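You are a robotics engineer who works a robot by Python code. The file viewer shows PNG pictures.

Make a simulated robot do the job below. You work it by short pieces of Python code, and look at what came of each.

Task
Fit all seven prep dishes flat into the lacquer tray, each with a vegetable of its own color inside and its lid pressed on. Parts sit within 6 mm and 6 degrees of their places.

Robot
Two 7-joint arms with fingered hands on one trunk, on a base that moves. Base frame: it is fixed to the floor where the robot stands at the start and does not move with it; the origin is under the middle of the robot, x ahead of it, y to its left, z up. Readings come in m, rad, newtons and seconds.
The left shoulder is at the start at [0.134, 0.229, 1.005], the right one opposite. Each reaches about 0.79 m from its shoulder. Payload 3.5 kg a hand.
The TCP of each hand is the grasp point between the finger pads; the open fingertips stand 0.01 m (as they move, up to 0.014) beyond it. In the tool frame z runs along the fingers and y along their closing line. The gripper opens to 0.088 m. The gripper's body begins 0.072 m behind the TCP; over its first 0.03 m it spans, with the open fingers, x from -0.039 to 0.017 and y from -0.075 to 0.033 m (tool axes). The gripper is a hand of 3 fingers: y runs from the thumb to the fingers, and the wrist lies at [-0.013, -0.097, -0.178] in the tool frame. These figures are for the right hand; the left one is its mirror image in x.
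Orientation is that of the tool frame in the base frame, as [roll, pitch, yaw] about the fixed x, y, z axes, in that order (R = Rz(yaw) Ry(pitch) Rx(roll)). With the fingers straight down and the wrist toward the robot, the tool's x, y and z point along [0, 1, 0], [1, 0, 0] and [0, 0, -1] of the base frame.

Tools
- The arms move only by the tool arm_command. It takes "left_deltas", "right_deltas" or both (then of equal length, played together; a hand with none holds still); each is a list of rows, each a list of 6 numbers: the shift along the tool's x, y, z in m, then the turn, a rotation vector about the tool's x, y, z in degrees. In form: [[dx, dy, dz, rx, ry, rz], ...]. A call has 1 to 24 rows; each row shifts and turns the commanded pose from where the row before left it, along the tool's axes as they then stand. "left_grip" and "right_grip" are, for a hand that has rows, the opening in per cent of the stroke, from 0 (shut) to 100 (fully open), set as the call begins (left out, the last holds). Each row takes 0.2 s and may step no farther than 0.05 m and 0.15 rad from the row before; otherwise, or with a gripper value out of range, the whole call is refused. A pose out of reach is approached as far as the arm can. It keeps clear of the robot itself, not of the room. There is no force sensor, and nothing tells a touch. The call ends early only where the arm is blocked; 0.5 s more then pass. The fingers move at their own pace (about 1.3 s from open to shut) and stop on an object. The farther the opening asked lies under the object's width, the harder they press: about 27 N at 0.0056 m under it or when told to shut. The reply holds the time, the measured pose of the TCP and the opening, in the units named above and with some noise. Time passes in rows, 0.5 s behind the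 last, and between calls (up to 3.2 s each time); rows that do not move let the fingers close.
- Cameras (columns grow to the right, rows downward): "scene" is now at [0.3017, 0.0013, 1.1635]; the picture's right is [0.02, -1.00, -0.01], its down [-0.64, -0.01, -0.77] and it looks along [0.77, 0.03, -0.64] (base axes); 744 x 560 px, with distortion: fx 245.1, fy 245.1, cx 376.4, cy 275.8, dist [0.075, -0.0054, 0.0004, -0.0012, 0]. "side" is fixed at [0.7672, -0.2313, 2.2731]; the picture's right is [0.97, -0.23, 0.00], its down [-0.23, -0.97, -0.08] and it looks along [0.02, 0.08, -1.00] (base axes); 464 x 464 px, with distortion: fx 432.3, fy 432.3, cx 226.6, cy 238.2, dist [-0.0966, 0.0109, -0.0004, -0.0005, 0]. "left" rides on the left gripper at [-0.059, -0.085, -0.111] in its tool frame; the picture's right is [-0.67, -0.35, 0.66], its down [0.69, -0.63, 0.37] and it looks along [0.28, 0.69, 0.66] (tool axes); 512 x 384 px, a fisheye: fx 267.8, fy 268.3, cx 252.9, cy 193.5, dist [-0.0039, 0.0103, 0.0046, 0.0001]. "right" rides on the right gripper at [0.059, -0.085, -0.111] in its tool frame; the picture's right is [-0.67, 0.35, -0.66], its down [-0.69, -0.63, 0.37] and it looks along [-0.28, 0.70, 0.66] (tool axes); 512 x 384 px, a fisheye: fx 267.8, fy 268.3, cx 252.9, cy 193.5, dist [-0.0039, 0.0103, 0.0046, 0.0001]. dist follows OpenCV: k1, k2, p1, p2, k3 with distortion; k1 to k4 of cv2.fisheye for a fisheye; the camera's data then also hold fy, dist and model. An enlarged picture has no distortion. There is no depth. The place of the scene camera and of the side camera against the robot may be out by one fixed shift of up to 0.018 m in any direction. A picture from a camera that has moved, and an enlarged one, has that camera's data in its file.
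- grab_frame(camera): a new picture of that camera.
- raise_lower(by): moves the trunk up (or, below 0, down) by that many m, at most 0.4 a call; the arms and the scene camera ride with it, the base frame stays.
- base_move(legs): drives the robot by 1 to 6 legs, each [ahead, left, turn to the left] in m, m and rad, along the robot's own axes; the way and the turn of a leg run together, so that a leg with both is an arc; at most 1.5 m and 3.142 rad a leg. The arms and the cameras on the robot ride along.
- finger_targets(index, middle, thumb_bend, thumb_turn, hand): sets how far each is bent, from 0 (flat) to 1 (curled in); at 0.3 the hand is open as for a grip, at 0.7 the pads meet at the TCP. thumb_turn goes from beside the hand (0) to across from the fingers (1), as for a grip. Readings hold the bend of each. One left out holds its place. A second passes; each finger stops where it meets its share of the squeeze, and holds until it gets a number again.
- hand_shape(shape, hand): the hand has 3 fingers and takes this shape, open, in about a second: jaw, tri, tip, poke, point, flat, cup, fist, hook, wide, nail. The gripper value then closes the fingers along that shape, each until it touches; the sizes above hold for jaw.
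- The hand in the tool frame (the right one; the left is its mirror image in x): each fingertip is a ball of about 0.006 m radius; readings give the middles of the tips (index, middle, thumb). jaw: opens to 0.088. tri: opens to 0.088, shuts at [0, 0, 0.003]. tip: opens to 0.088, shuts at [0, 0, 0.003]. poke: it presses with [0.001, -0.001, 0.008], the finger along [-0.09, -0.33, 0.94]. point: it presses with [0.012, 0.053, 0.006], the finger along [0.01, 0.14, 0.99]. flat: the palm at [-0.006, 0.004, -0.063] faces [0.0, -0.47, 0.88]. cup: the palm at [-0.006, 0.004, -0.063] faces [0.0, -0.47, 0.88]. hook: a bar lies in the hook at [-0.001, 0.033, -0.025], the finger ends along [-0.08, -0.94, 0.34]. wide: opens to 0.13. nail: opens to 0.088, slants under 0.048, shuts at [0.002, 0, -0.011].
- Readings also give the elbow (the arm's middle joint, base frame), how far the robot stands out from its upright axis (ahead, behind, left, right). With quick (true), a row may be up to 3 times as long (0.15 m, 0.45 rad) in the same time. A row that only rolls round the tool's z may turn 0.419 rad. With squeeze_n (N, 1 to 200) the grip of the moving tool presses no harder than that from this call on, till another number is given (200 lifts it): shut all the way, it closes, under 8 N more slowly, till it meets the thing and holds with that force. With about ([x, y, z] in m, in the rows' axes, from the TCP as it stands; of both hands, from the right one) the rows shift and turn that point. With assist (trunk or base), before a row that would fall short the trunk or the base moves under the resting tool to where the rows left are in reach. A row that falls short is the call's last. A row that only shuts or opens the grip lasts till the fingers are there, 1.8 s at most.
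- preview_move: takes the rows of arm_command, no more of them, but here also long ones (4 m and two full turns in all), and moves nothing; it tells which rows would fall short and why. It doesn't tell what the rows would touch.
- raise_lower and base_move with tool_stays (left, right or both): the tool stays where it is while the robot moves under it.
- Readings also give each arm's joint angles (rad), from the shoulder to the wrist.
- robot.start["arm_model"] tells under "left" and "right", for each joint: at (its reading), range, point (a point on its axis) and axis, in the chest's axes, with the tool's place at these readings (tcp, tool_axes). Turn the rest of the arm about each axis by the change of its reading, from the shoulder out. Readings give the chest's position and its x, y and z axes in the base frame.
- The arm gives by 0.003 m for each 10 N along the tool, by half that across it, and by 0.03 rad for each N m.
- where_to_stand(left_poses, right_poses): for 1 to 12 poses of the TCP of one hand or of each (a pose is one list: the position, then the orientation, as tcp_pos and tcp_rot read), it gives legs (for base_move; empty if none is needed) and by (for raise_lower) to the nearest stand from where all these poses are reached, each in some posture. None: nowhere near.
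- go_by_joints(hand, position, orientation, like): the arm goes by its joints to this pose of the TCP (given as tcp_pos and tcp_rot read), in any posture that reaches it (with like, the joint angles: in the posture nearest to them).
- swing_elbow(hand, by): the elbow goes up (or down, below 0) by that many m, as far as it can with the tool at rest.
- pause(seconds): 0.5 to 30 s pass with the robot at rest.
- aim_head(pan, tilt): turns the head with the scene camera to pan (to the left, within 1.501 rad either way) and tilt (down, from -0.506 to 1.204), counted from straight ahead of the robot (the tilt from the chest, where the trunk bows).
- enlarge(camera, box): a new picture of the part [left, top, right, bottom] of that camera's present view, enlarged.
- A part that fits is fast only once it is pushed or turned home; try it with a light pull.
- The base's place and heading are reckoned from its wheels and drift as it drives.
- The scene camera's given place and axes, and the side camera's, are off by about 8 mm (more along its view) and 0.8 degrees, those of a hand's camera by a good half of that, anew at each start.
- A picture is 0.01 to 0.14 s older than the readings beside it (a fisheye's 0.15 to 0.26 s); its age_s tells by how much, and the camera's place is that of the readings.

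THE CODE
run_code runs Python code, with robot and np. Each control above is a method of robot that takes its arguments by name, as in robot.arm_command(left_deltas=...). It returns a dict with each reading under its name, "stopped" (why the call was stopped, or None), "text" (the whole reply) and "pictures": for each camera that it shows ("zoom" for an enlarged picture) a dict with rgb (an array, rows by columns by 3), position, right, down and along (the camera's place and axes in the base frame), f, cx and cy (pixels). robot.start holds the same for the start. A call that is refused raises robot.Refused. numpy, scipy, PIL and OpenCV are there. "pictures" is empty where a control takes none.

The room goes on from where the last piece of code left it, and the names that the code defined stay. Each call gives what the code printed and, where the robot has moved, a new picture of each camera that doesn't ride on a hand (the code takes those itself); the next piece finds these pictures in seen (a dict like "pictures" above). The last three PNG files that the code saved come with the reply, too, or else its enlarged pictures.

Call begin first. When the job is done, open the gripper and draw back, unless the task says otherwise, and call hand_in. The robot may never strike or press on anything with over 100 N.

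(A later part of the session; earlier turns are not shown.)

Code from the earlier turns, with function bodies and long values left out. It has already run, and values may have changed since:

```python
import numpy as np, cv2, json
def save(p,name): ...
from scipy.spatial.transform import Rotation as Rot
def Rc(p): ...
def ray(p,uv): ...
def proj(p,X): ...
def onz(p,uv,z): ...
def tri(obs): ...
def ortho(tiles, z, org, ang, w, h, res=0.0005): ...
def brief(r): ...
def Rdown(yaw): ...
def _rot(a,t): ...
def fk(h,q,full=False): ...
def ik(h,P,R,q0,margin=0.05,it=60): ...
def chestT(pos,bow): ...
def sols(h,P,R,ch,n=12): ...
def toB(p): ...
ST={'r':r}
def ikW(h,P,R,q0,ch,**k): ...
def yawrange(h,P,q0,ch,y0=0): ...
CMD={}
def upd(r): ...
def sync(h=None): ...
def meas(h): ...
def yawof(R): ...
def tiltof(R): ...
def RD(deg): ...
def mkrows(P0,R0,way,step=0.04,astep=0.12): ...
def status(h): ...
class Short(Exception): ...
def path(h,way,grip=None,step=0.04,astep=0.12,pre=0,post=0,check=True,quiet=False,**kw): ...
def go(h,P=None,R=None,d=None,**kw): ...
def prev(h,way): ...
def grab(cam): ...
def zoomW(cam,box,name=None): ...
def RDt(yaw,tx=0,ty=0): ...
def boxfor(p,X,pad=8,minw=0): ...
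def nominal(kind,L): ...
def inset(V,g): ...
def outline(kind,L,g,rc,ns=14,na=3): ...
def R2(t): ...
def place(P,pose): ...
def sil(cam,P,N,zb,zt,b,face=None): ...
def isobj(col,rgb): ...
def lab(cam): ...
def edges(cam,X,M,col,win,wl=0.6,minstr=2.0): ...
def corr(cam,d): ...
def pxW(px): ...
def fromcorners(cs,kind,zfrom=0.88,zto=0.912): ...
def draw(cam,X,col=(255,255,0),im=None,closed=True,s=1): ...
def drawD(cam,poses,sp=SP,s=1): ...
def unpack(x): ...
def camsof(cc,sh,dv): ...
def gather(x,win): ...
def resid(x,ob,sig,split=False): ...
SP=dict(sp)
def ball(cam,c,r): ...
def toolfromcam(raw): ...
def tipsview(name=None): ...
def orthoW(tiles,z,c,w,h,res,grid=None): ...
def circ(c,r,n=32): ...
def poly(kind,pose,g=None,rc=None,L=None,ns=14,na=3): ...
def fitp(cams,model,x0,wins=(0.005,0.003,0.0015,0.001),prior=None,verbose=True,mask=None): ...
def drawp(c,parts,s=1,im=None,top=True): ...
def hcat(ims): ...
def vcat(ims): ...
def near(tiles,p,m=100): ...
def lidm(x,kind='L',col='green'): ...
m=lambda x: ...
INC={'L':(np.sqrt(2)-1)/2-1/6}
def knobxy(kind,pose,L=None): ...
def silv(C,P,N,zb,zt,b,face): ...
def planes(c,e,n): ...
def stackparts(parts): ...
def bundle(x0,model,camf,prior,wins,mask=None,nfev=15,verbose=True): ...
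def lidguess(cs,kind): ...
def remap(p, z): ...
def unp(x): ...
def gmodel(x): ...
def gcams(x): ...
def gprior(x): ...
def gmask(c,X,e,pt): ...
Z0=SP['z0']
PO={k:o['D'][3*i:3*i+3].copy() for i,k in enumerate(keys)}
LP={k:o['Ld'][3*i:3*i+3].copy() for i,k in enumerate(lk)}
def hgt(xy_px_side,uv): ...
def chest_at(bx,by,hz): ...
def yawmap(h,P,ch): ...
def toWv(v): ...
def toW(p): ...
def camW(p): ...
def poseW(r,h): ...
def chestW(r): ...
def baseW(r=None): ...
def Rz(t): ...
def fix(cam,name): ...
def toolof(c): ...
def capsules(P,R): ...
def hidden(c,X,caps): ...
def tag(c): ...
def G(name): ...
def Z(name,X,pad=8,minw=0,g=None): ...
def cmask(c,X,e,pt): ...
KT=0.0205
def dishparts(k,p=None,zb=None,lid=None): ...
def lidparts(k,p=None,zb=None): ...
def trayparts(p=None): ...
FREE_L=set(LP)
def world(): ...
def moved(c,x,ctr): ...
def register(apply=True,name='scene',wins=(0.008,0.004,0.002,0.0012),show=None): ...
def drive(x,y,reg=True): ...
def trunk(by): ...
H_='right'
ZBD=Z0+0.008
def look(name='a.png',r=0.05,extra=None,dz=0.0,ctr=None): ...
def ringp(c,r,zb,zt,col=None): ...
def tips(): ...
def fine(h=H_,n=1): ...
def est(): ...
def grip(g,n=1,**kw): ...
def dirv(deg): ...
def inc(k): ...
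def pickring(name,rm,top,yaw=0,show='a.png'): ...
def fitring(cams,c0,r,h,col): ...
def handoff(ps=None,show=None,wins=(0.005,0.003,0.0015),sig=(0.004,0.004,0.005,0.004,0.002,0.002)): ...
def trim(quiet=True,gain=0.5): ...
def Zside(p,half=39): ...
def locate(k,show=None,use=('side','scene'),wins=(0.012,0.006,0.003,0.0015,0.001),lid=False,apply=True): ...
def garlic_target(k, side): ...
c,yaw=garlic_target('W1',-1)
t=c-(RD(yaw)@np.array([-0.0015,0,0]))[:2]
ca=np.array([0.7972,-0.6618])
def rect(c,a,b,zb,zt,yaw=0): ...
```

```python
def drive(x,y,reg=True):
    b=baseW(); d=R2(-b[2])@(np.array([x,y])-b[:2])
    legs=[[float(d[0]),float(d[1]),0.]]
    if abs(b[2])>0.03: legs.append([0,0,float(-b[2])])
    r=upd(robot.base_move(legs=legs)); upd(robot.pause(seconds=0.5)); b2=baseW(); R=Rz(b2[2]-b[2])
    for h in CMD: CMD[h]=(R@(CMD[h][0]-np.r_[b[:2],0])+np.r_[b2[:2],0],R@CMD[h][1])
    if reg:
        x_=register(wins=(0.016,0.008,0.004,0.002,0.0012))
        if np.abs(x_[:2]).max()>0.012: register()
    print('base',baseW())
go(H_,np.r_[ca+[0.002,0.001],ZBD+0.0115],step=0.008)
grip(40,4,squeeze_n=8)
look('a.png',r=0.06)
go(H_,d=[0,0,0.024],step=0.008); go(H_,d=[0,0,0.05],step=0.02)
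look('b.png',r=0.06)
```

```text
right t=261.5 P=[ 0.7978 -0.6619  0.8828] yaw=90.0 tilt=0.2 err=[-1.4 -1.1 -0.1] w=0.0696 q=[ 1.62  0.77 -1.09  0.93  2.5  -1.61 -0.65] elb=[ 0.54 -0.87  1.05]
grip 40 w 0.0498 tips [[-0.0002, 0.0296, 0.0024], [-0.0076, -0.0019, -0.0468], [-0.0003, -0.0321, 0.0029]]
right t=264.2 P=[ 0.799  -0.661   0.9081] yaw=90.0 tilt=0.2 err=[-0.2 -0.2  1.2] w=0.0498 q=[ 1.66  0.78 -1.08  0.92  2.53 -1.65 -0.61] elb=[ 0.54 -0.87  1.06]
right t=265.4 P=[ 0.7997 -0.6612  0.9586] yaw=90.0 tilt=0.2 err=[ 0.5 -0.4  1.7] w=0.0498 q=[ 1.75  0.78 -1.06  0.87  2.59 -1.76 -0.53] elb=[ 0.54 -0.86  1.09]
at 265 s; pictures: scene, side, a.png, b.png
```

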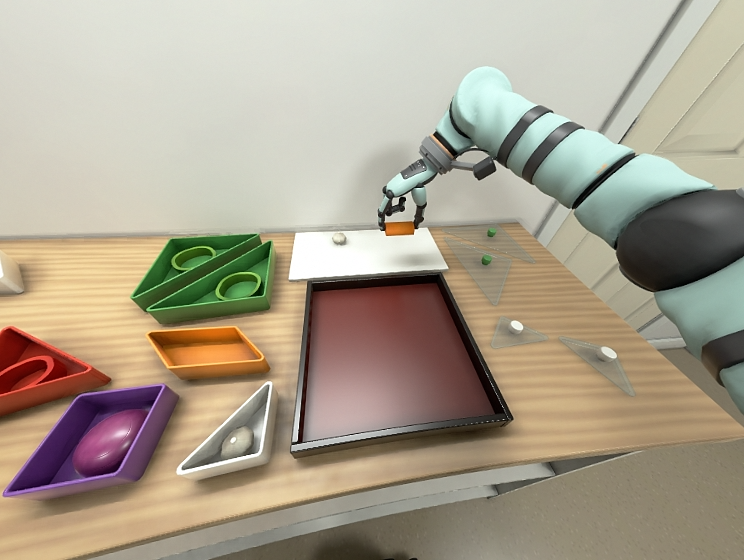

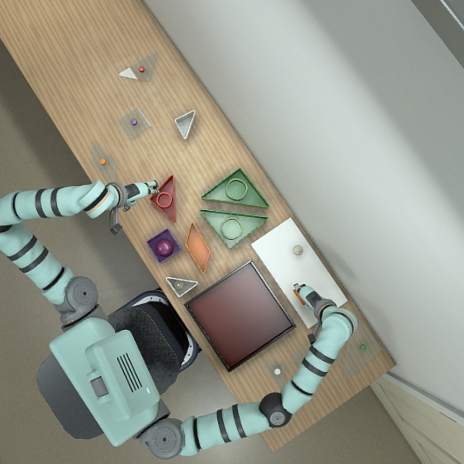

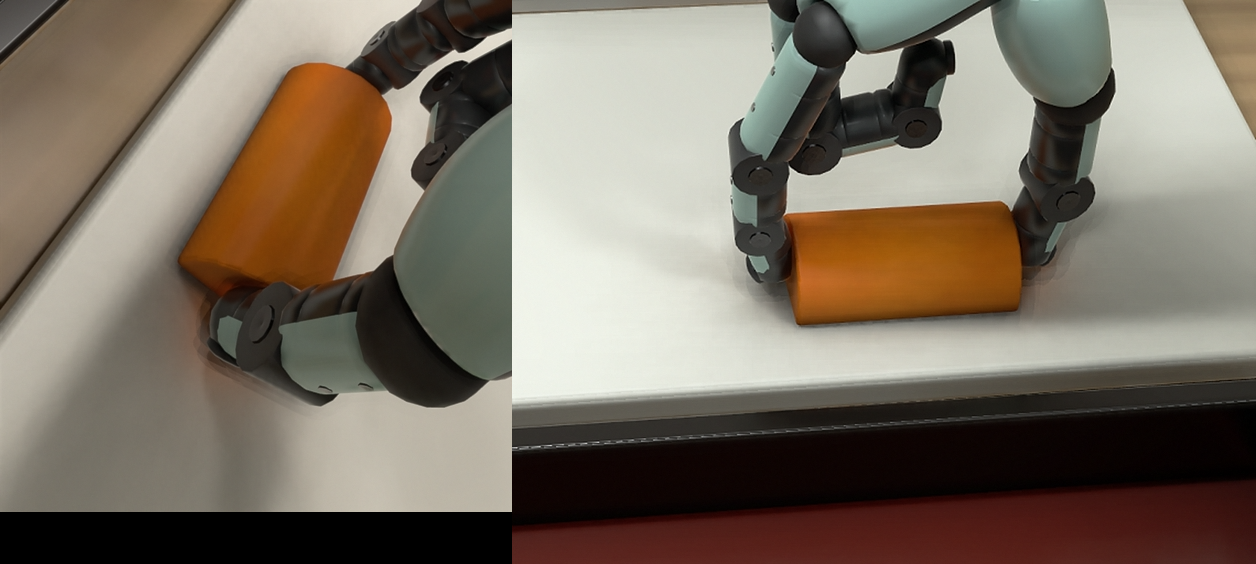

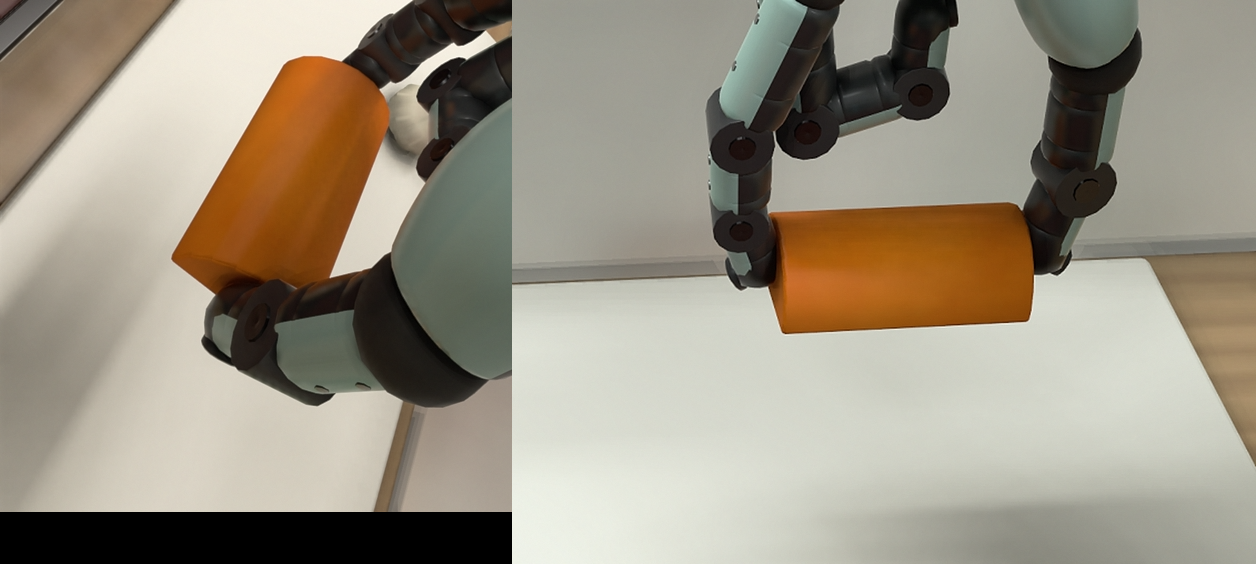

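```python
go(H_,[0.70,-0.66,0.96],76,quiet=True)
drive(0.14,-0.34)
yaw=np.degrees(PO['O'][2])-11; t=PO['O'][:2]+0.003*dirv(yaw)-0.001*dirv(yaw+90)
path(H_,[(np.r_[t,0.96],yaw),(np.r_[t,0.918],yaw)]); trim(False); upd(robot.pause(seconds=0.5))
x=handoff(dishparts('O')); P,R=toolof(G(H_)); e=np.r_[t,0.918]-(P+x[[0,1,3]]); print('err',e*1000)
look('a.png',r=0.07,extra=dishparts('O'))
if np.abs(e).max()<0.005:
    go(H_,np.r_[t+e[:2],Z0+0.003+0.0135+0.002],step=0.007)
    grip(66,4)
    look('b.png',r=0.07,extra=dishparts('O'))
    go(H_,d=[0,0,0.03],step=0.006); go(H_,d=[0,0,0.05],step=0.02)
    look('c.png',r=0.07,extra=dishparts('O'),ctr=np.r_[PO['O'][:2],0.89])
```

```text
register scene d(mm,mrad)= [ 0.8  1.7 -2.4 -0.  -0.6 -0.5] n=1523 med=0.24
base [ 0.1387 -0.3389 -0.0018]
right t=270.6 P=[ 0.6159 -0.36    0.9191] yaw=75.2 tilt=0.3 err=[-2.5 -4.4  1.1] w=0.0508 q=[ 1.68  0.99 -1.16  1.97  1.95 -1.15  0.35] elb=[ 0.51 -0.73  1.08]
right t=271.2 P=[ 0.6173 -0.3565  0.9181] yaw=75.2 tilt=0.2 err=[-1.1 -0.9  0.1] w=0.0508 q=[ 1.68  0.98 -1.16  1.96  1.95 -1.15  0.35] elb=[ 0.51 -0.73  1.08]
hand off (x,y,yaw,z,rx,ry) [ 1.6  0.  -1.4 -1.1  0.  -0. ] sd [0.3 0.4 3.7 0.6 2.  2. ] n=40 med=0.07  cam-read [-0.6  1.7 -0.1]
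err [-0.0334 -0.7326  1.0273]
right t=273.8 P=[ 0.619  -0.3559  0.8832] yaw=75.1 tilt=0.2 err=[0.7 0.5 1.3] w=0.0496 q=[ 1.6   0.96 -1.19  1.96  1.85 -1.1   0.33] elb=[ 0.51 -0.73  1.06]
grip 66 w 0.0591 tips [[-0.0004, 0.0351, 0.0024], [-0.0072, -0.0027, -0.0415], [-0.0001, -0.036, 0.003]]
right t=276.8 P=[ 0.6177 -0.3559  0.9141] yaw=75.1 tilt=0.2 err=[-0.6  0.4  2.2] w=0.059 q=[ 1.67  0.98 -1.16  1.96  1.93 -1.14  0.35] elb=[ 0.51 -0.73  1.08]
right t=277.8 P=[ 0.6188 -0.3568  0.9636] yaw=75.1 tilt=0.2 err=[ 0.5 -0.4  1.7] w=0.059 q=[ 1.76  1.   -1.13  1.93  2.07 -1.22  0.36] elb=[ 0.51 -0.73  1.11]
at 278 s; pictures: scene, side, a.png, b.png, c.png
```

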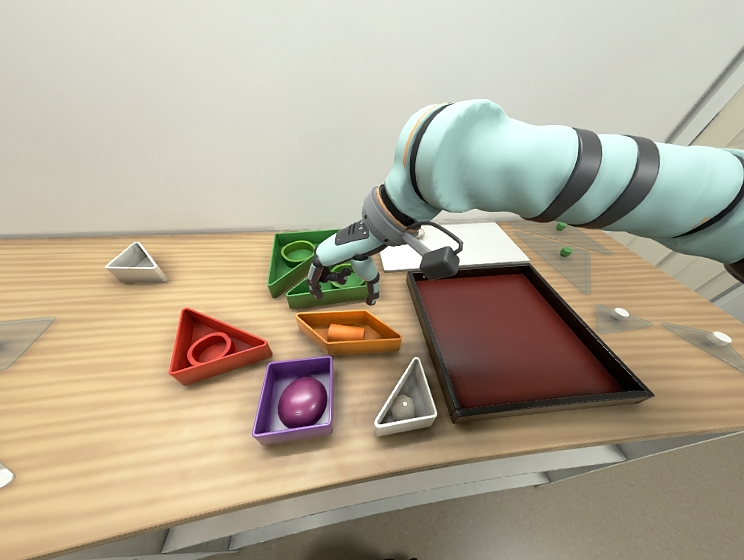

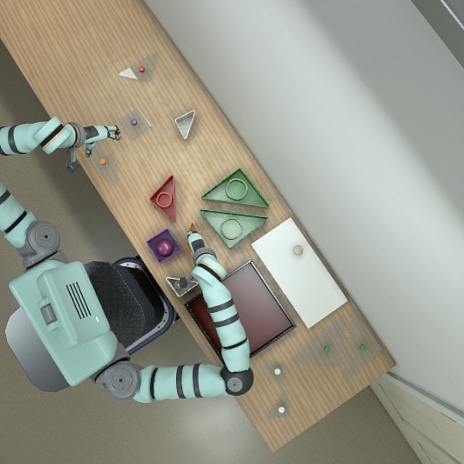

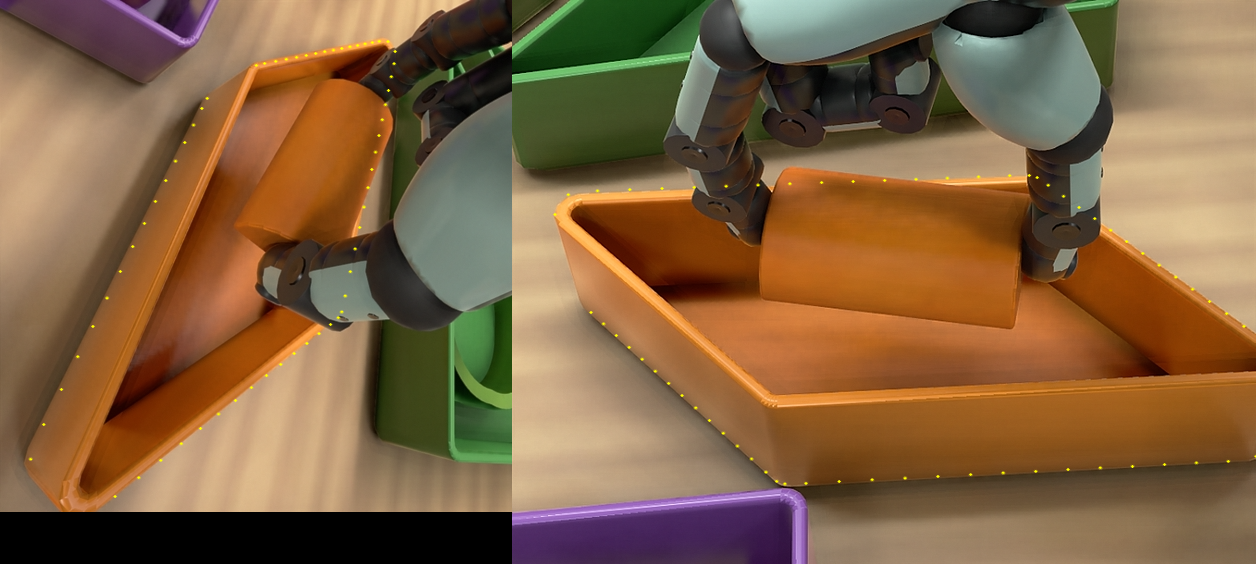

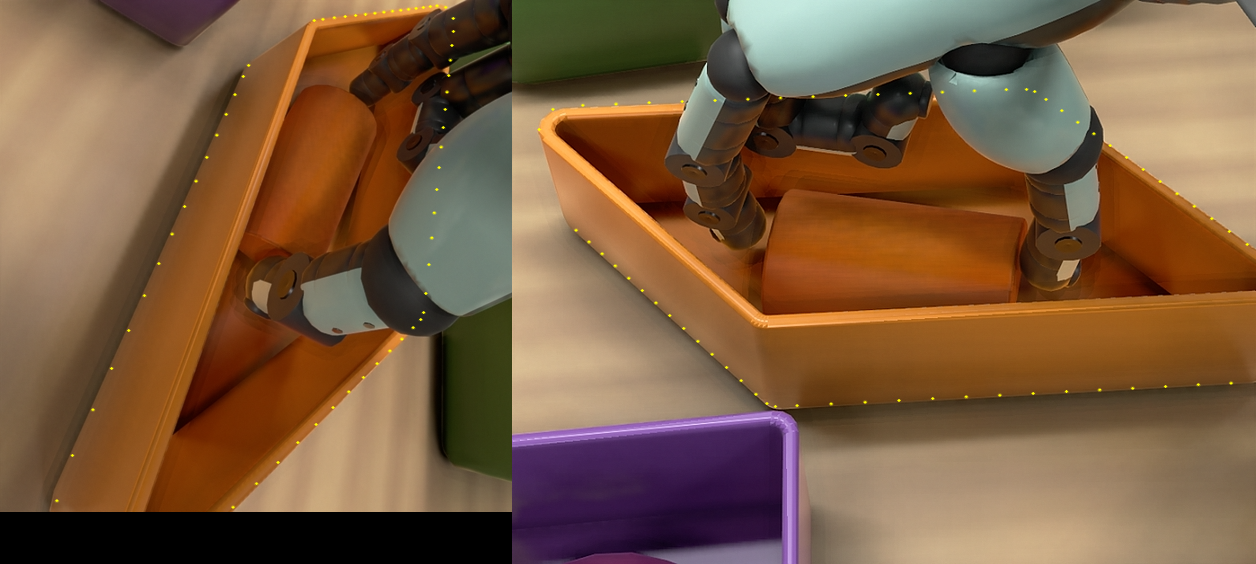

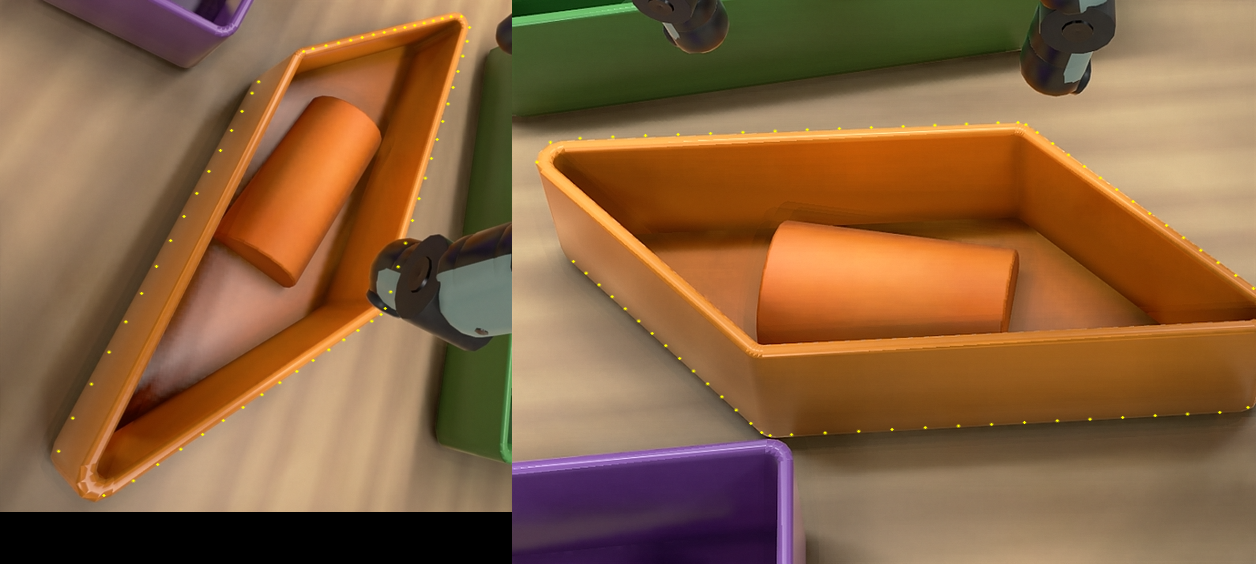

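```python
ga=np.array([0.8782,-0.545])
print(prev(H_,[(np.r_[ga,0.96],10),(np.r_[ga,0.885],10)]))
path(H_,[([0.72,-0.48,0.965],30),(np.r_[ga,0.96],10),(np.r_[ga,0.912],10)],grip=52); trim(False); upd(robot.pause(seconds=0.5))
cams=look('a.png',r=0.05,extra=ringp(ga,0.016,ZBD+0.008,ZBD+0.010)+ringp(ga,0.002,ZBD+0.022,ZBD+0.023)); print(tips(), toolof(cams[0])[0])
```

```text
every row is in reach
right fingertips at the last pose, as now bent (base frame): [[1.044, -0.17, 0.883], [1.015, -0.195, 0.926], [0.983, -0.206, 0.883]]
right t=281.2 P=[ 0.8789 -0.5456  0.9117] yaw=10.0 tilt=0.3 err=[ 0.7 -0.6 -0.3] w=0.0453 q=[ 1.76  0.91 -1.33  1.08  1.71 -1.15  0.77] elb=[ 0.52 -0.7   1.09]
right t=281.6 P=[ 0.8792 -0.5457  0.9122] yaw=10.0 tilt=0.3 err=[ 1.  -0.7  0.2] w=0.0453 q=[ 1.76  0.91 -1.32  1.08  1.72 -1.14  0.77] elb=[ 0.52 -0.7   1.09]
[[ 0.9066 -0.5408  0.9098]
 [ 0.8774 -0.5545  0.9517]
 [ 0.8506 -0.5505  0.9092]] [ 0.8794 -0.5454  0.9117]
at 282 s; pictures: scene, side, a.png
```

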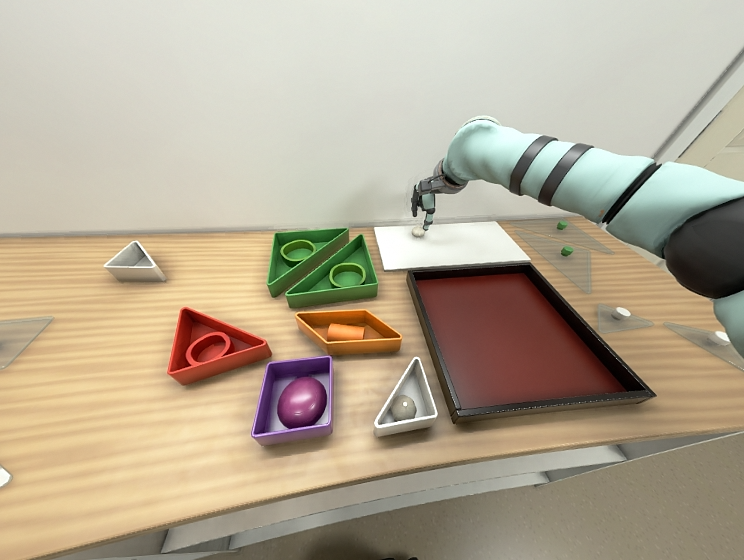

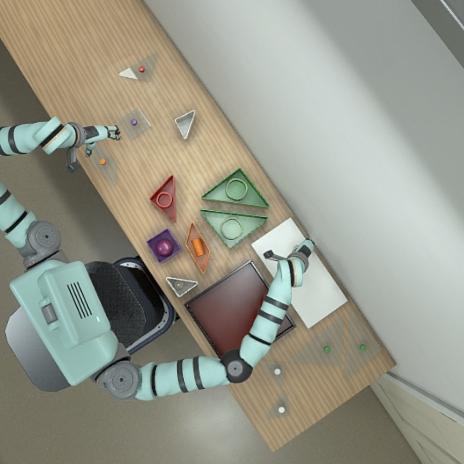

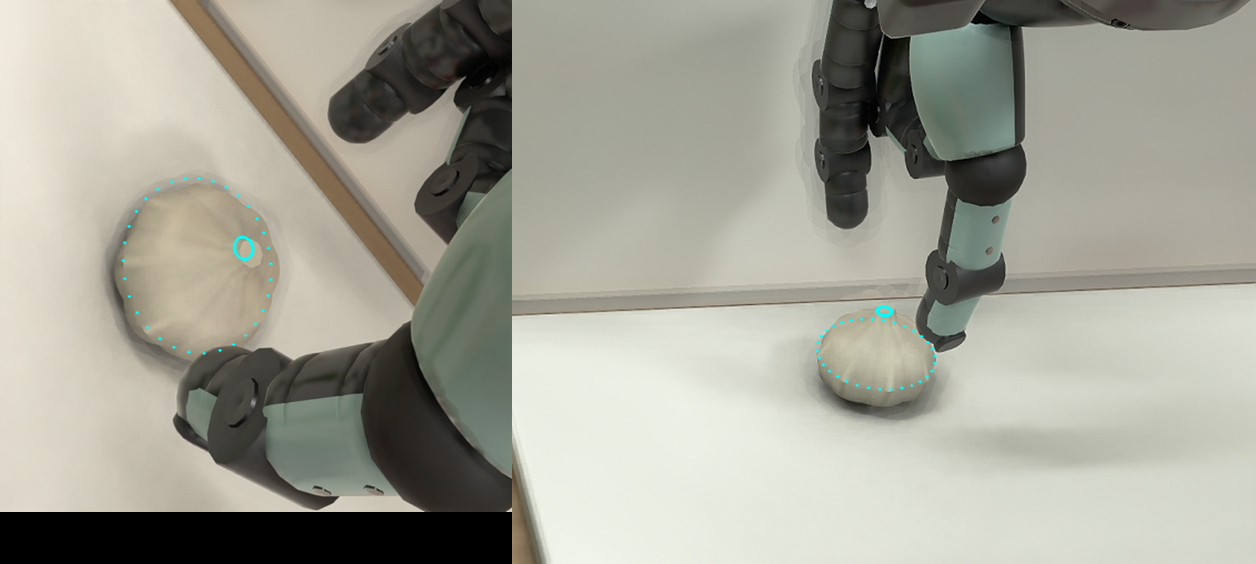

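```python
go(H_,np.r_[ga+[-0.001,0],ZBD+0.0165],step=0.008)
grip(20,4,squeeze_n=6)
go(H_,d=[0,0,0.024],step=0.008); go(H_,d=[0,0,0.05],step=0.02)
look('a.png',r=0.045)
assert ST['r']['right_gripper_width']>0.022
go(H_,[0.76,-0.52,0.965],30,quiet=True)
drive(0.14,0.10)
for s in (1,-1): print(garlic_target('W2',s))
c,yaw=garlic_target('W2',1); t=c.copy()
print(prev(H_,[(np.r_[t,0.96],yaw),(np.r_[t,0.89],yaw)]))
```

```text
right t=283.3 P=[ 0.8768 -0.547   0.8877] yaw=10.0 tilt=0.4 err=[-0.4 -2.  -0.2] w=0.0453 q=[ 1.71  0.91 -1.33  1.1   1.67 -1.1   0.78] elb=[ 0.52 -0.7   1.08]
grip 20 w 0.0228 tips [[-0.0009, 0.0155, 0.0026], [-0.0072, -0.0037, -0.0473], [-0.0006, -0.0178, 0.0018]]
right t=286.0 P=[ 0.8758 -0.5462  0.9129] yaw=10.2 tilt=0.3 err=[-1.4 -1.2  1. ] w=0.0229 q=[ 1.75  0.92 -1.31  1.09  1.71 -1.15  0.77] elb=[ 0.52 -0.7   1.09]
right t=287.0 P=[ 0.8772 -0.5473  0.962 ] yaw=9.9 tilt=0.2 err=[ 0.  -2.3  0.1] w=0.0229 q=[ 1.82  0.92 -1.28  1.04  1.79 -1.26  0.76] elb=[ 0.52 -0.7   1.11]
register scene d(mm,mrad)= [ 1.7  6.4 -5.6  0.1 -1.1  0.6] n=1310 med=0.31
base [ 0.1419  0.1049 -0.0104]
(array([0.8052, 0.0031]), np.float64(59.63304484206032))
(array([0.8131, 0.0093]), np.float64(-163.15351877440673))
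every row is in reach
right fingertips at the last pose, as now bent (base frame): [[0.747, 0.31, 0.887], [0.752, 0.291, 0.939], [0.741, 0.277, 0.888]]
at 292 s; pictures: scene, side, a.png
```

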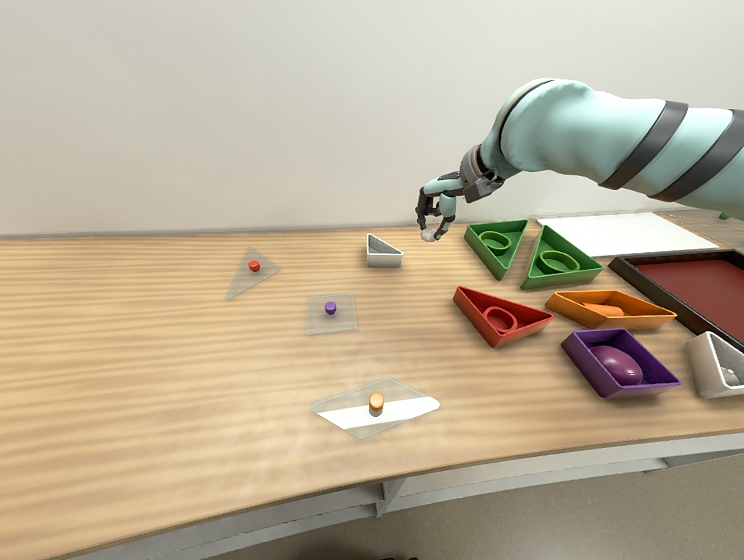

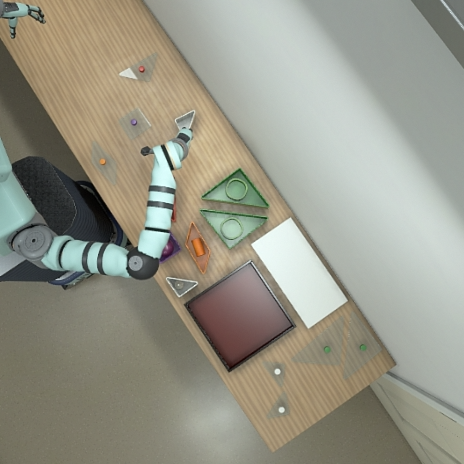

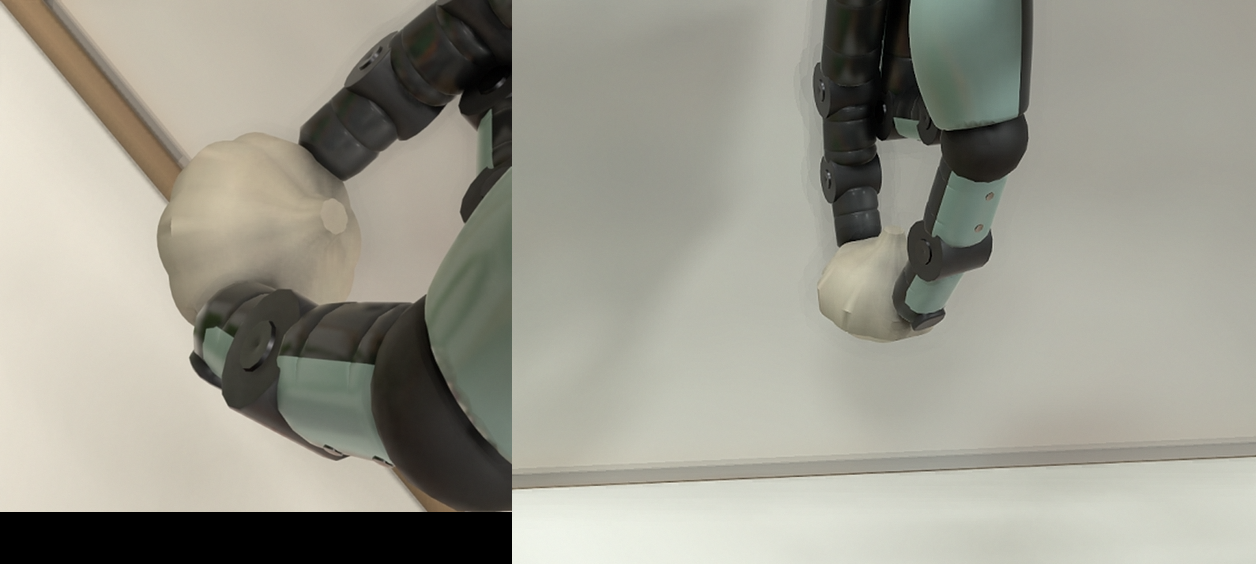

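```python
path(H_,[(np.r_[t,0.96],yaw),(np.r_[t,0.923],yaw)],step=0.03); trim(False); upd(robot.pause(seconds=0.5))
x=handoff(dishparts('W2')); P,R=toolof(G(H_)); e=np.r_[t,0.923]-(P+x[[0,1,3]]); print('err',e*1000)
look('a.png',r=0.06,extra=dishparts('W2')+ringp(c,0.016,0.911,0.913))
if np.abs(e).max()<0.005 and ST['r']['right_gripper_width']>0.02:
    go(H_,np.r_[t+e[:2],0.891+e[2]],step=0.006)
    grip(35,4)
    look('b.png',r=0.06,extra=dishparts('W2'))
    go(H_,d=[0,0,0.02],step=0.005); go(H_,d=[0,0,0.05],step=0.02)
    look('c.png',r=0.06,extra=dishparts('W2'),ctr=np.r_[PO['W2'][:2],0.89])
```

```text
right t=293.6 P=[0.8051 0.0061 0.9223] yaw=59.5 tilt=0.1 err=[-0.1  3.1 -0.7] w=0.023 q=[ 1.67  0.85 -1.1   1.21  2.1  -1.29 -0.01] elb=[ 0.53 -0.25  1.07]
right t=294.1 P=[0.8059 0.0032 0.923 ] yaw=59.5 tilt=0.2 err=[0.7 0.1 0. ] w=0.023 q=[ 1.67  0.85 -1.1   1.2   2.11 -1.29 -0.01] elb=[ 0.53 -0.25  1.07]
hand off (x,y,yaw,z,rx,ry) [ 1.  -0.6  0.1 -0.9 -0.  -0. ] sd [1.7 0.6 4.3 1.5 2.  2. ] n=20 med=0.04  cam-read [-0.3  3.5  0.4]
err [-1.3795 -3.1869  0.5077]
right t=296.2 P=[0.8054 0.001  0.892 ] yaw=59.5 tilt=0.2 err=[1.5 1.1 0.5] w=0.023 q=[ 1.61  0.85 -1.1   1.23  2.06 -1.24 -0.04] elb=[ 0.53 -0.25  1.05]
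grip 35 w 0.0281 tips [[-0.0004, 0.0189, 0.0036], [-0.0069, -0.0019, -0.0489], [-0.0008, -0.02, 0.0022]]
right t=299.1 P=[ 0.805  -0.0001  0.9128] yaw=59.5 tilt=0.1 err=[1.1 0.1 1.3] w=0.0304 q=[ 1.66  0.87 -1.12  1.23  2.11 -1.26 -0.02] elb=[ 0.52 -0.26  1.06]
right t=300.2 P=[0.805  0.001  0.9618] yaw=59.5 tilt=0.2 err=[1.1 1.1 0.3] w=0.0304 q=[ 1.75  0.87 -1.1   1.19  2.18 -1.36  0.02] elb=[ 0.53 -0.25  1.09]
at 300 s; pictures: scene, side, a.png, b.png, c.png
```

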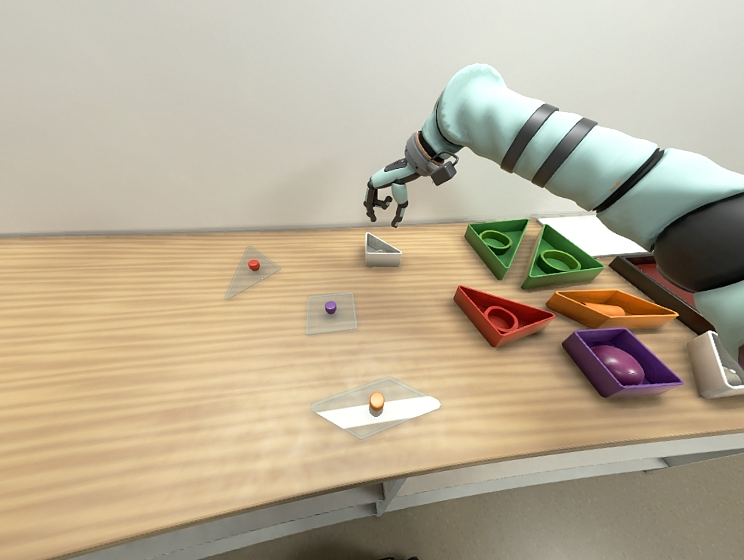

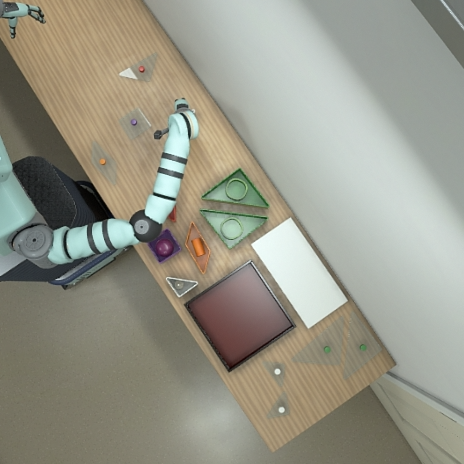

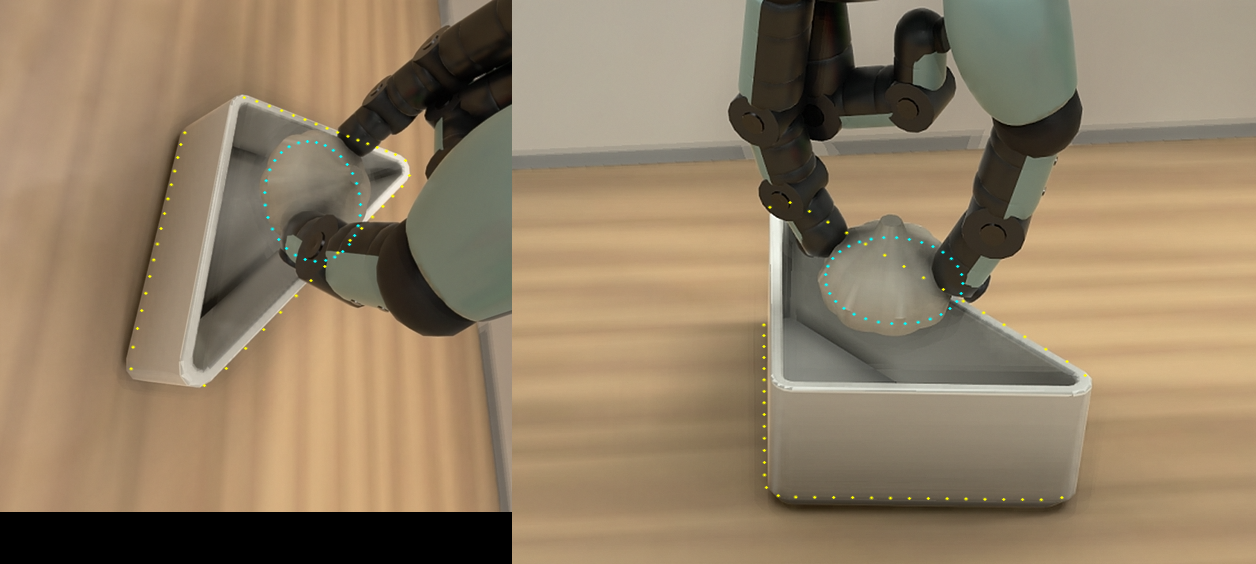

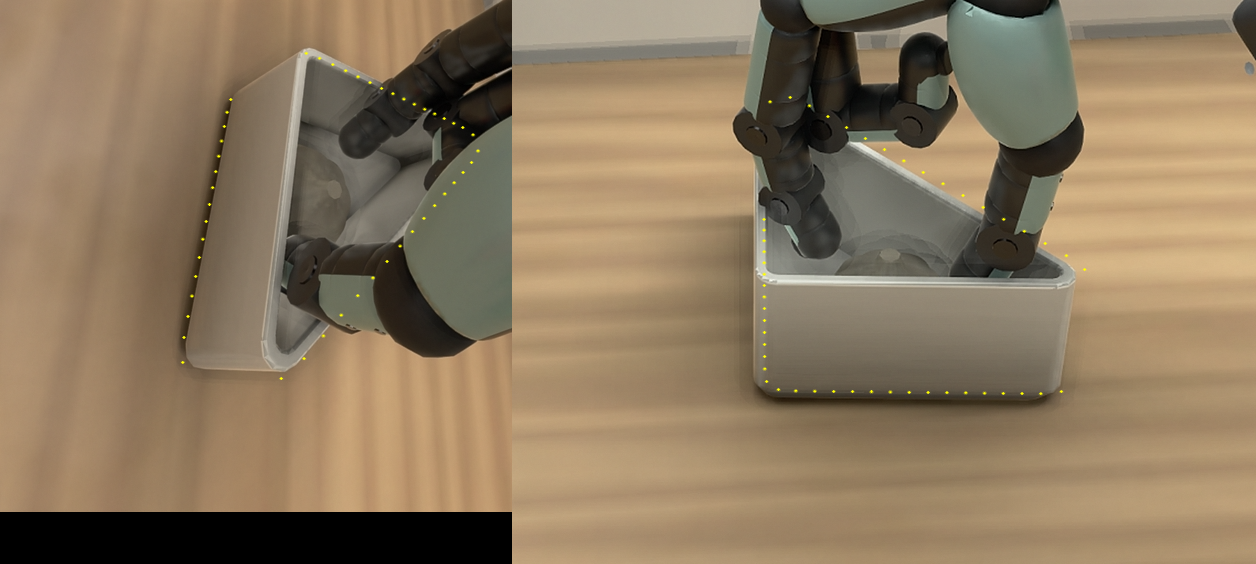

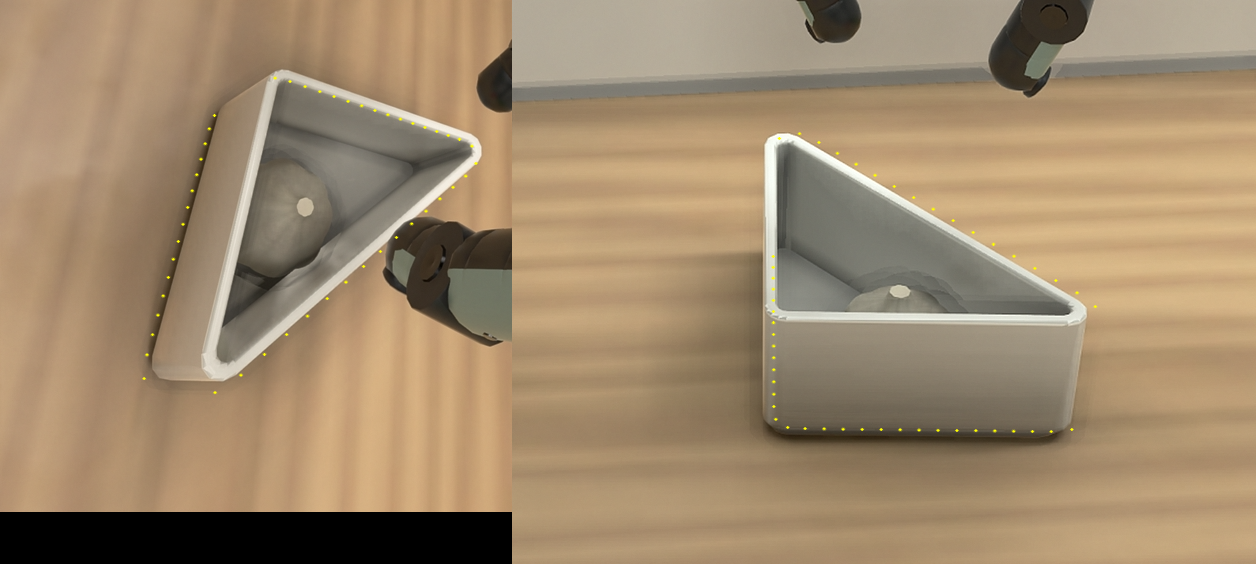

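```python
def tolocal(c,T):
    p,R=T; q=dict(c); q['position']=R.T@(c['position']-p)
    for k in ['right','down','along']: q[k]=R.T@c[k]
    q['caps']=[(R.T@(a-p),R.T@(b-p),r) for a,b,r in c.get('caps',[])]
    return q
def Tadd(T,x,piv=np.zeros(3)):
    dR=Rot.from_rotvec([x[4],x[5],x[2]]).as_matrix(); c=T[0]+T[1]@piv
    return (c+dR@(T[0]-c)+[x[0],x[1],x[3]],dR@T[1])
def Tmul(A,B): return (A[0]+A[1]@B[0],A[1]@B[1])
def Tinv(A): return (-A[1].T@A[0],A[1].T)
def Tof(p,z): return (np.r_[p[:2],z],Rz(p[2]))
def Tstr(T):
    rv=np.degrees(np.cross([0,0,1],T[1][:,2]))
    return f"{T[0].round(4)} yaw={np.degrees(np.arctan2(T[1][1,0],T[1][0,0])):.2f} tilt=({rv[0]:.2f},{rv[1]:.2f})"
def fit6(cams,parts,T0,sig=(0.004,0.004,0.1,0.002,0.02,0.02),wins=(0.004,0.002,0.0012),piv=np.zeros(3)):
    for c in cams: lab(c)
    x=bundle(np.zeros(6),lambda x:parts,lambda x:[tolocal(c,Tadd(T0,x,piv)) for c in cams],lambda x:x/np.array(sig),wins,cmask,verbose=False)
    sd=np.sqrt(np.diag(ST['cov']))
    print('   fit6 d=',(x*1000).round(1),'sd',(sd*1000).round(1),'n=%d med=%.2f'%ST['fitq'])
    return Tadd(T0,x,piv)
def lidlocal(k): return lidparts(k,np.zeros(3),0.0)
def ptsof(parts,T):
    return np.concatenate([np.c_[p['P'],np.full(len(p['P']),z)] for p in parts for z in (p['zb'],p['zt'])])@T[1].T+T[0]
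def settle(): upd(robot.pause(seconds=0.5))
def HZ(X,pad=12):
    g=G('right'); uv=proj(g,X); ok=(uv[:,0]>20)&(uv[:,0]<400)&(uv[:,1]>15)&(uv[:,1]<370)
    return Z('right',X[ok],pad,86,g)
KX=np.array([-0.001,0.0,0.0])    # knob axis in the tool frame
def knobpose(kxy,ztop,yaw): return np.r_[kxy,ztop-0.002]-RD(yaw)@KX
upd(robot.hand_shape(shape='jaw',hand=H_))
go(H_,[0.68,0.0,0.97],10,grip=42)
locate('W2'); locate('Q',lid=True,wins=(0.004,0.002,0.001))
kq=knobxy('Q',LP['Q']); yaw=20
P0=knobpose(kq,Z0+KT,yaw)
go(H_,P0+[0,0,0.022],yaw); trim(False); settle()
T0=Tof(LP['Q'],Z0); c=HZ(ptsof(lidlocal('Q'),T0))
T=fit6([c],lidlocal('Q'),T0,sig=(0.004,0.004,0.02,0.002,0.002,0.002)); print(Tstr(T),toolof(c)[0],CMD[H_][0])
save(drawp(tolocal(c,T),lidlocal('Q'),2),'a.png')
```

```text
right t=303.2 P=[ 0.6807 -0.0008  0.9703] yaw=10.1 tilt=0.1 err=[ 0.7 -0.8  0.3] w=0.0374 q=[ 2.02  1.15 -1.43  2.04  1.71 -1.47  1.68] elb=[ 0.48 -0.3   1.17]
locate W2 [0.8132 0.0068] 128.58 deg moved [2.8 2.2] 0.34 n=29 med=0.10
locate Q [0.6722 0.1109] 1.13 deg moved [-0.1  0. ] 0.05 n=114 med=0.13
right t=304.5 P=[0.6716 0.1112 0.9052] yaw=19.8 tilt=0.3 err=[-0.2 -0.6  1.3] w=0.0374 q=[ 1.95  0.8  -1.46  1.93  1.52 -1.42  1.74] elb=[ 0.53 -0.21  1.13]
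right t=305.2 P=[0.6716 0.1116 0.9047] yaw=20.2 tilt=0.2 err=[-0.3 -0.2  0.8] w=0.0374 q=[ 1.94  0.81 -1.45  1.93  1.51 -1.41  1.74] elb=[ 0.53 -0.22  1.13]
   fit6 d= [-1.7 -0.2 -1.3  0.   0.  -0.5] sd [0.3 0.2 6.6 0.5 2.  2. ] n=58 med=0.13
[0.6705 0.1106 0.8634] yaw=1.06 tilt=(0.00,-0.03) [0.6707 0.1134 0.9029] [0.6719 0.1118 0.9039]
at 306 s; pictures: scene, side, a.png
```

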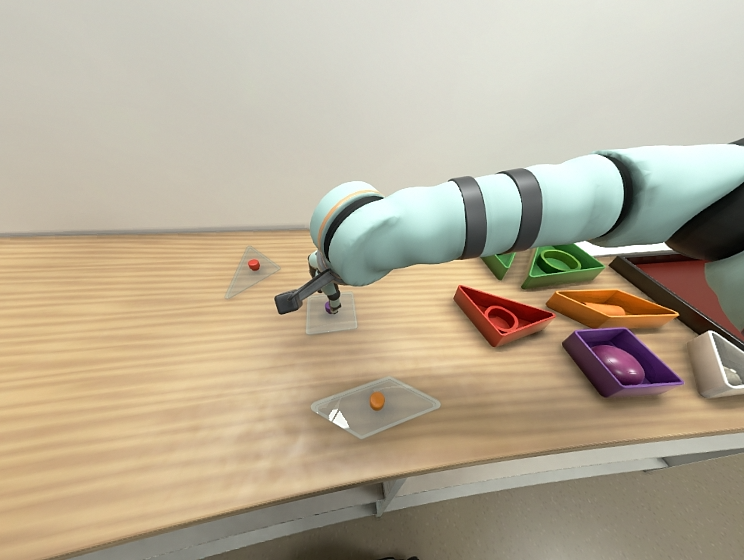

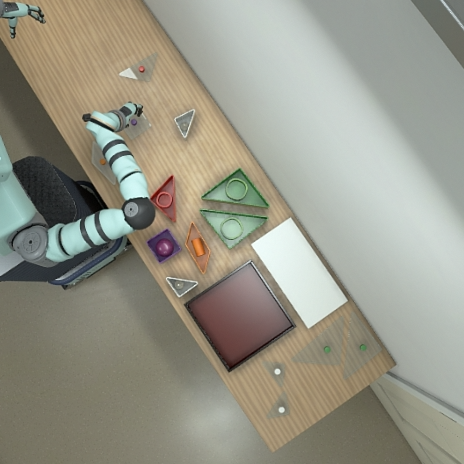

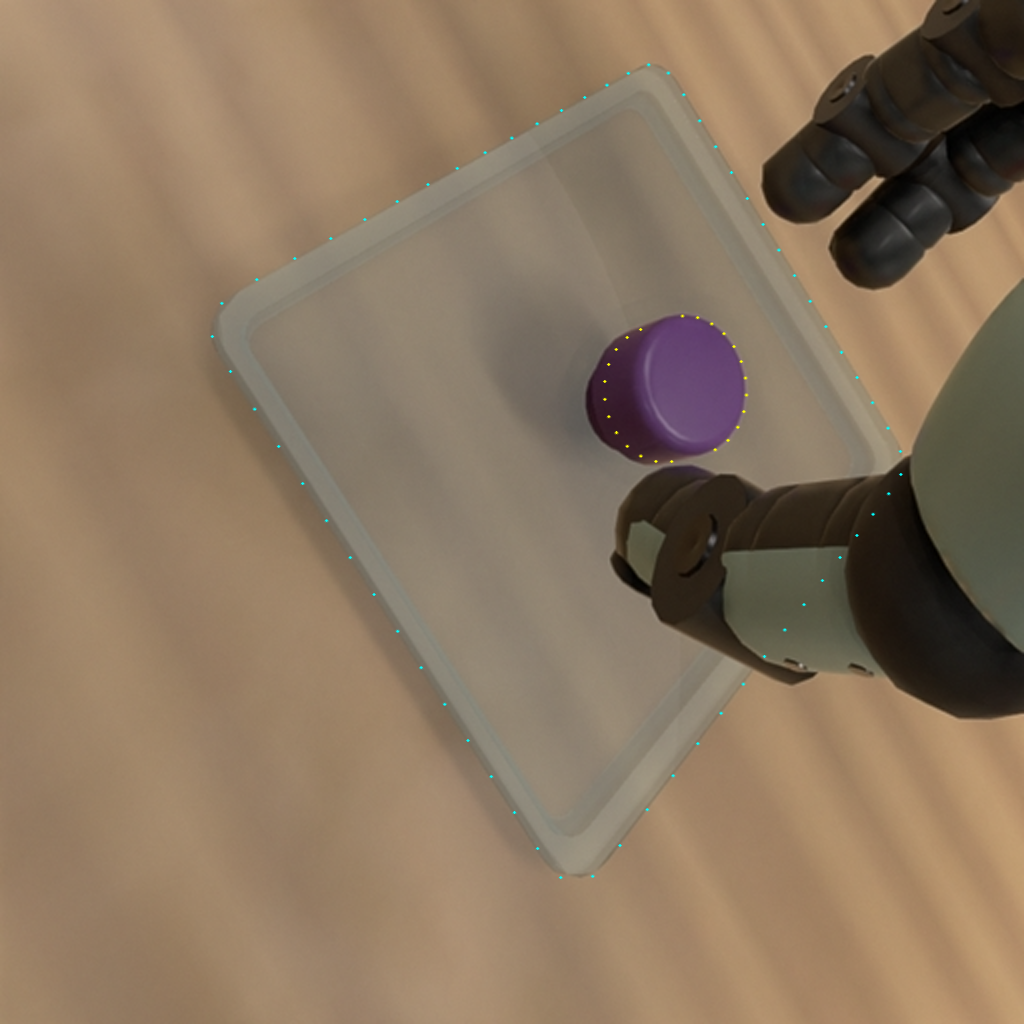

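```python
def servo(c,Pdes,Rdes=None,**kw):
    # move so that the tool, as this picture's reading has it, comes to Pdes/Rdes
    P,R=toolof(c); C=CMD[H_]
    Rn=C[1] if Rdes is None else Rdes@R.T@C[1]
    return path(H_,[(C[0]+(Pdes-P),Rn)],**kw)
def knobW(kind,T,h): return T[0]+T[1]@np.array([INC[kind]*SP['L'],0,h])
kt=knobW('Q',T,KT)
servo(c,knobpose(kt[:2],kt[2],yaw),step=0.008)
grip(0,3,squeeze_n=20); settle()
FREE_L.discard('Q')
c=HZ(ptsof(lidlocal('Q'),T0)); T1=fit6([c],lidlocal('Q'),T0,piv=np.array([0,0,0.015])); TH1=Tmul(Tinv(toolof(c)),T1); print(Tstr(T1),TH1[0])
im1=drawp(tolocal(c,T1),lidlocal('Q'))
go(H_,d=[0,0,0.016],step=0.008,quiet=True); go(H_,d=[0,0,0.05],step=0.02); settle()
c=G(H_); Tg=Tmul(toolof(c),TH1); c=HZ(ptsof(lidlocal('Q'),Tg)); T2=fit6([c],lidlocal('Q'),Tg,piv=np.array([0,0,0.015])); TH2=Tmul(Tinv(toolof(c)),T2); print(Tstr(T2),TH2[0])
c2=Z('scene',ptsof(lidlocal('Q'),Tg),10,70); T3=fit6([c2],lidlocal('Q'),T2,piv=np.array([0,0,0.015])); print(Tstr(T3))
save(hcat([im1,drawp(tolocal(c,T2),lidlocal('Q')),drawp(tolocal(c2,T3),lidlocal('Q'))]),'a.png')
```

```text
right t=306.6 P=[0.6713 0.1117 0.8835] yaw=20.2 tilt=0.1 err=[-0.   1.7  0.6] w=0.0374 q=[ 1.9   0.8  -1.47  1.94  1.44 -1.4   1.75] elb=[ 0.54 -0.21  1.11]
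grip 0 w 0.0088 tips [[0.0038, 0.0081, 0.0024], [-0.01, 0.0094, 0.003], [0.0007, -0.0139, 0.0017]]
   fit6 d= [ -2.5  -2.6 -26.2   0.7  -1.6  -7.3] sd [ 0.5  0.5 14.9  0.7 17.4 12.6] n=32 med=0.29
[0.6699 0.1082 0.8641] yaw=-0.37 tilt=(-0.10,-0.42) [-0.0035 -0.0013  0.0189]
right t=311.0 P=[0.6714 0.1106 0.9484] yaw=20.2 tilt=0.1 err=[ 0.1  0.7 -0.5] w=0.0081 q=[ 2.02  0.84 -1.41  1.91  1.64 -1.45  1.69] elb=[ 0.53 -0.22  1.15]
   fit6 d= [ -1.5  -1.7 -30.8  -0.   -3.2   2. ] sd [ 0.4  0.3  8.3  0.6 14.6 10.7] n=42 med=0.04
[0.6689 0.107  0.9302] yaw=-2.23 tilt=(-0.28,-0.32) [-0.0047 -0.0034  0.0189]
   fit6 d= [ 0.9  0.6  2.8 -0.7  0.7 -2.1] sd [ 1.   0.3 11.9  1.3 14.3 19.5] n=34 med=0.04
[0.6699 0.1076 0.9295] yaw=-2.06 tilt=(-0.24,-0.43)
at 311 s; pictures: scene, side, a.png
```

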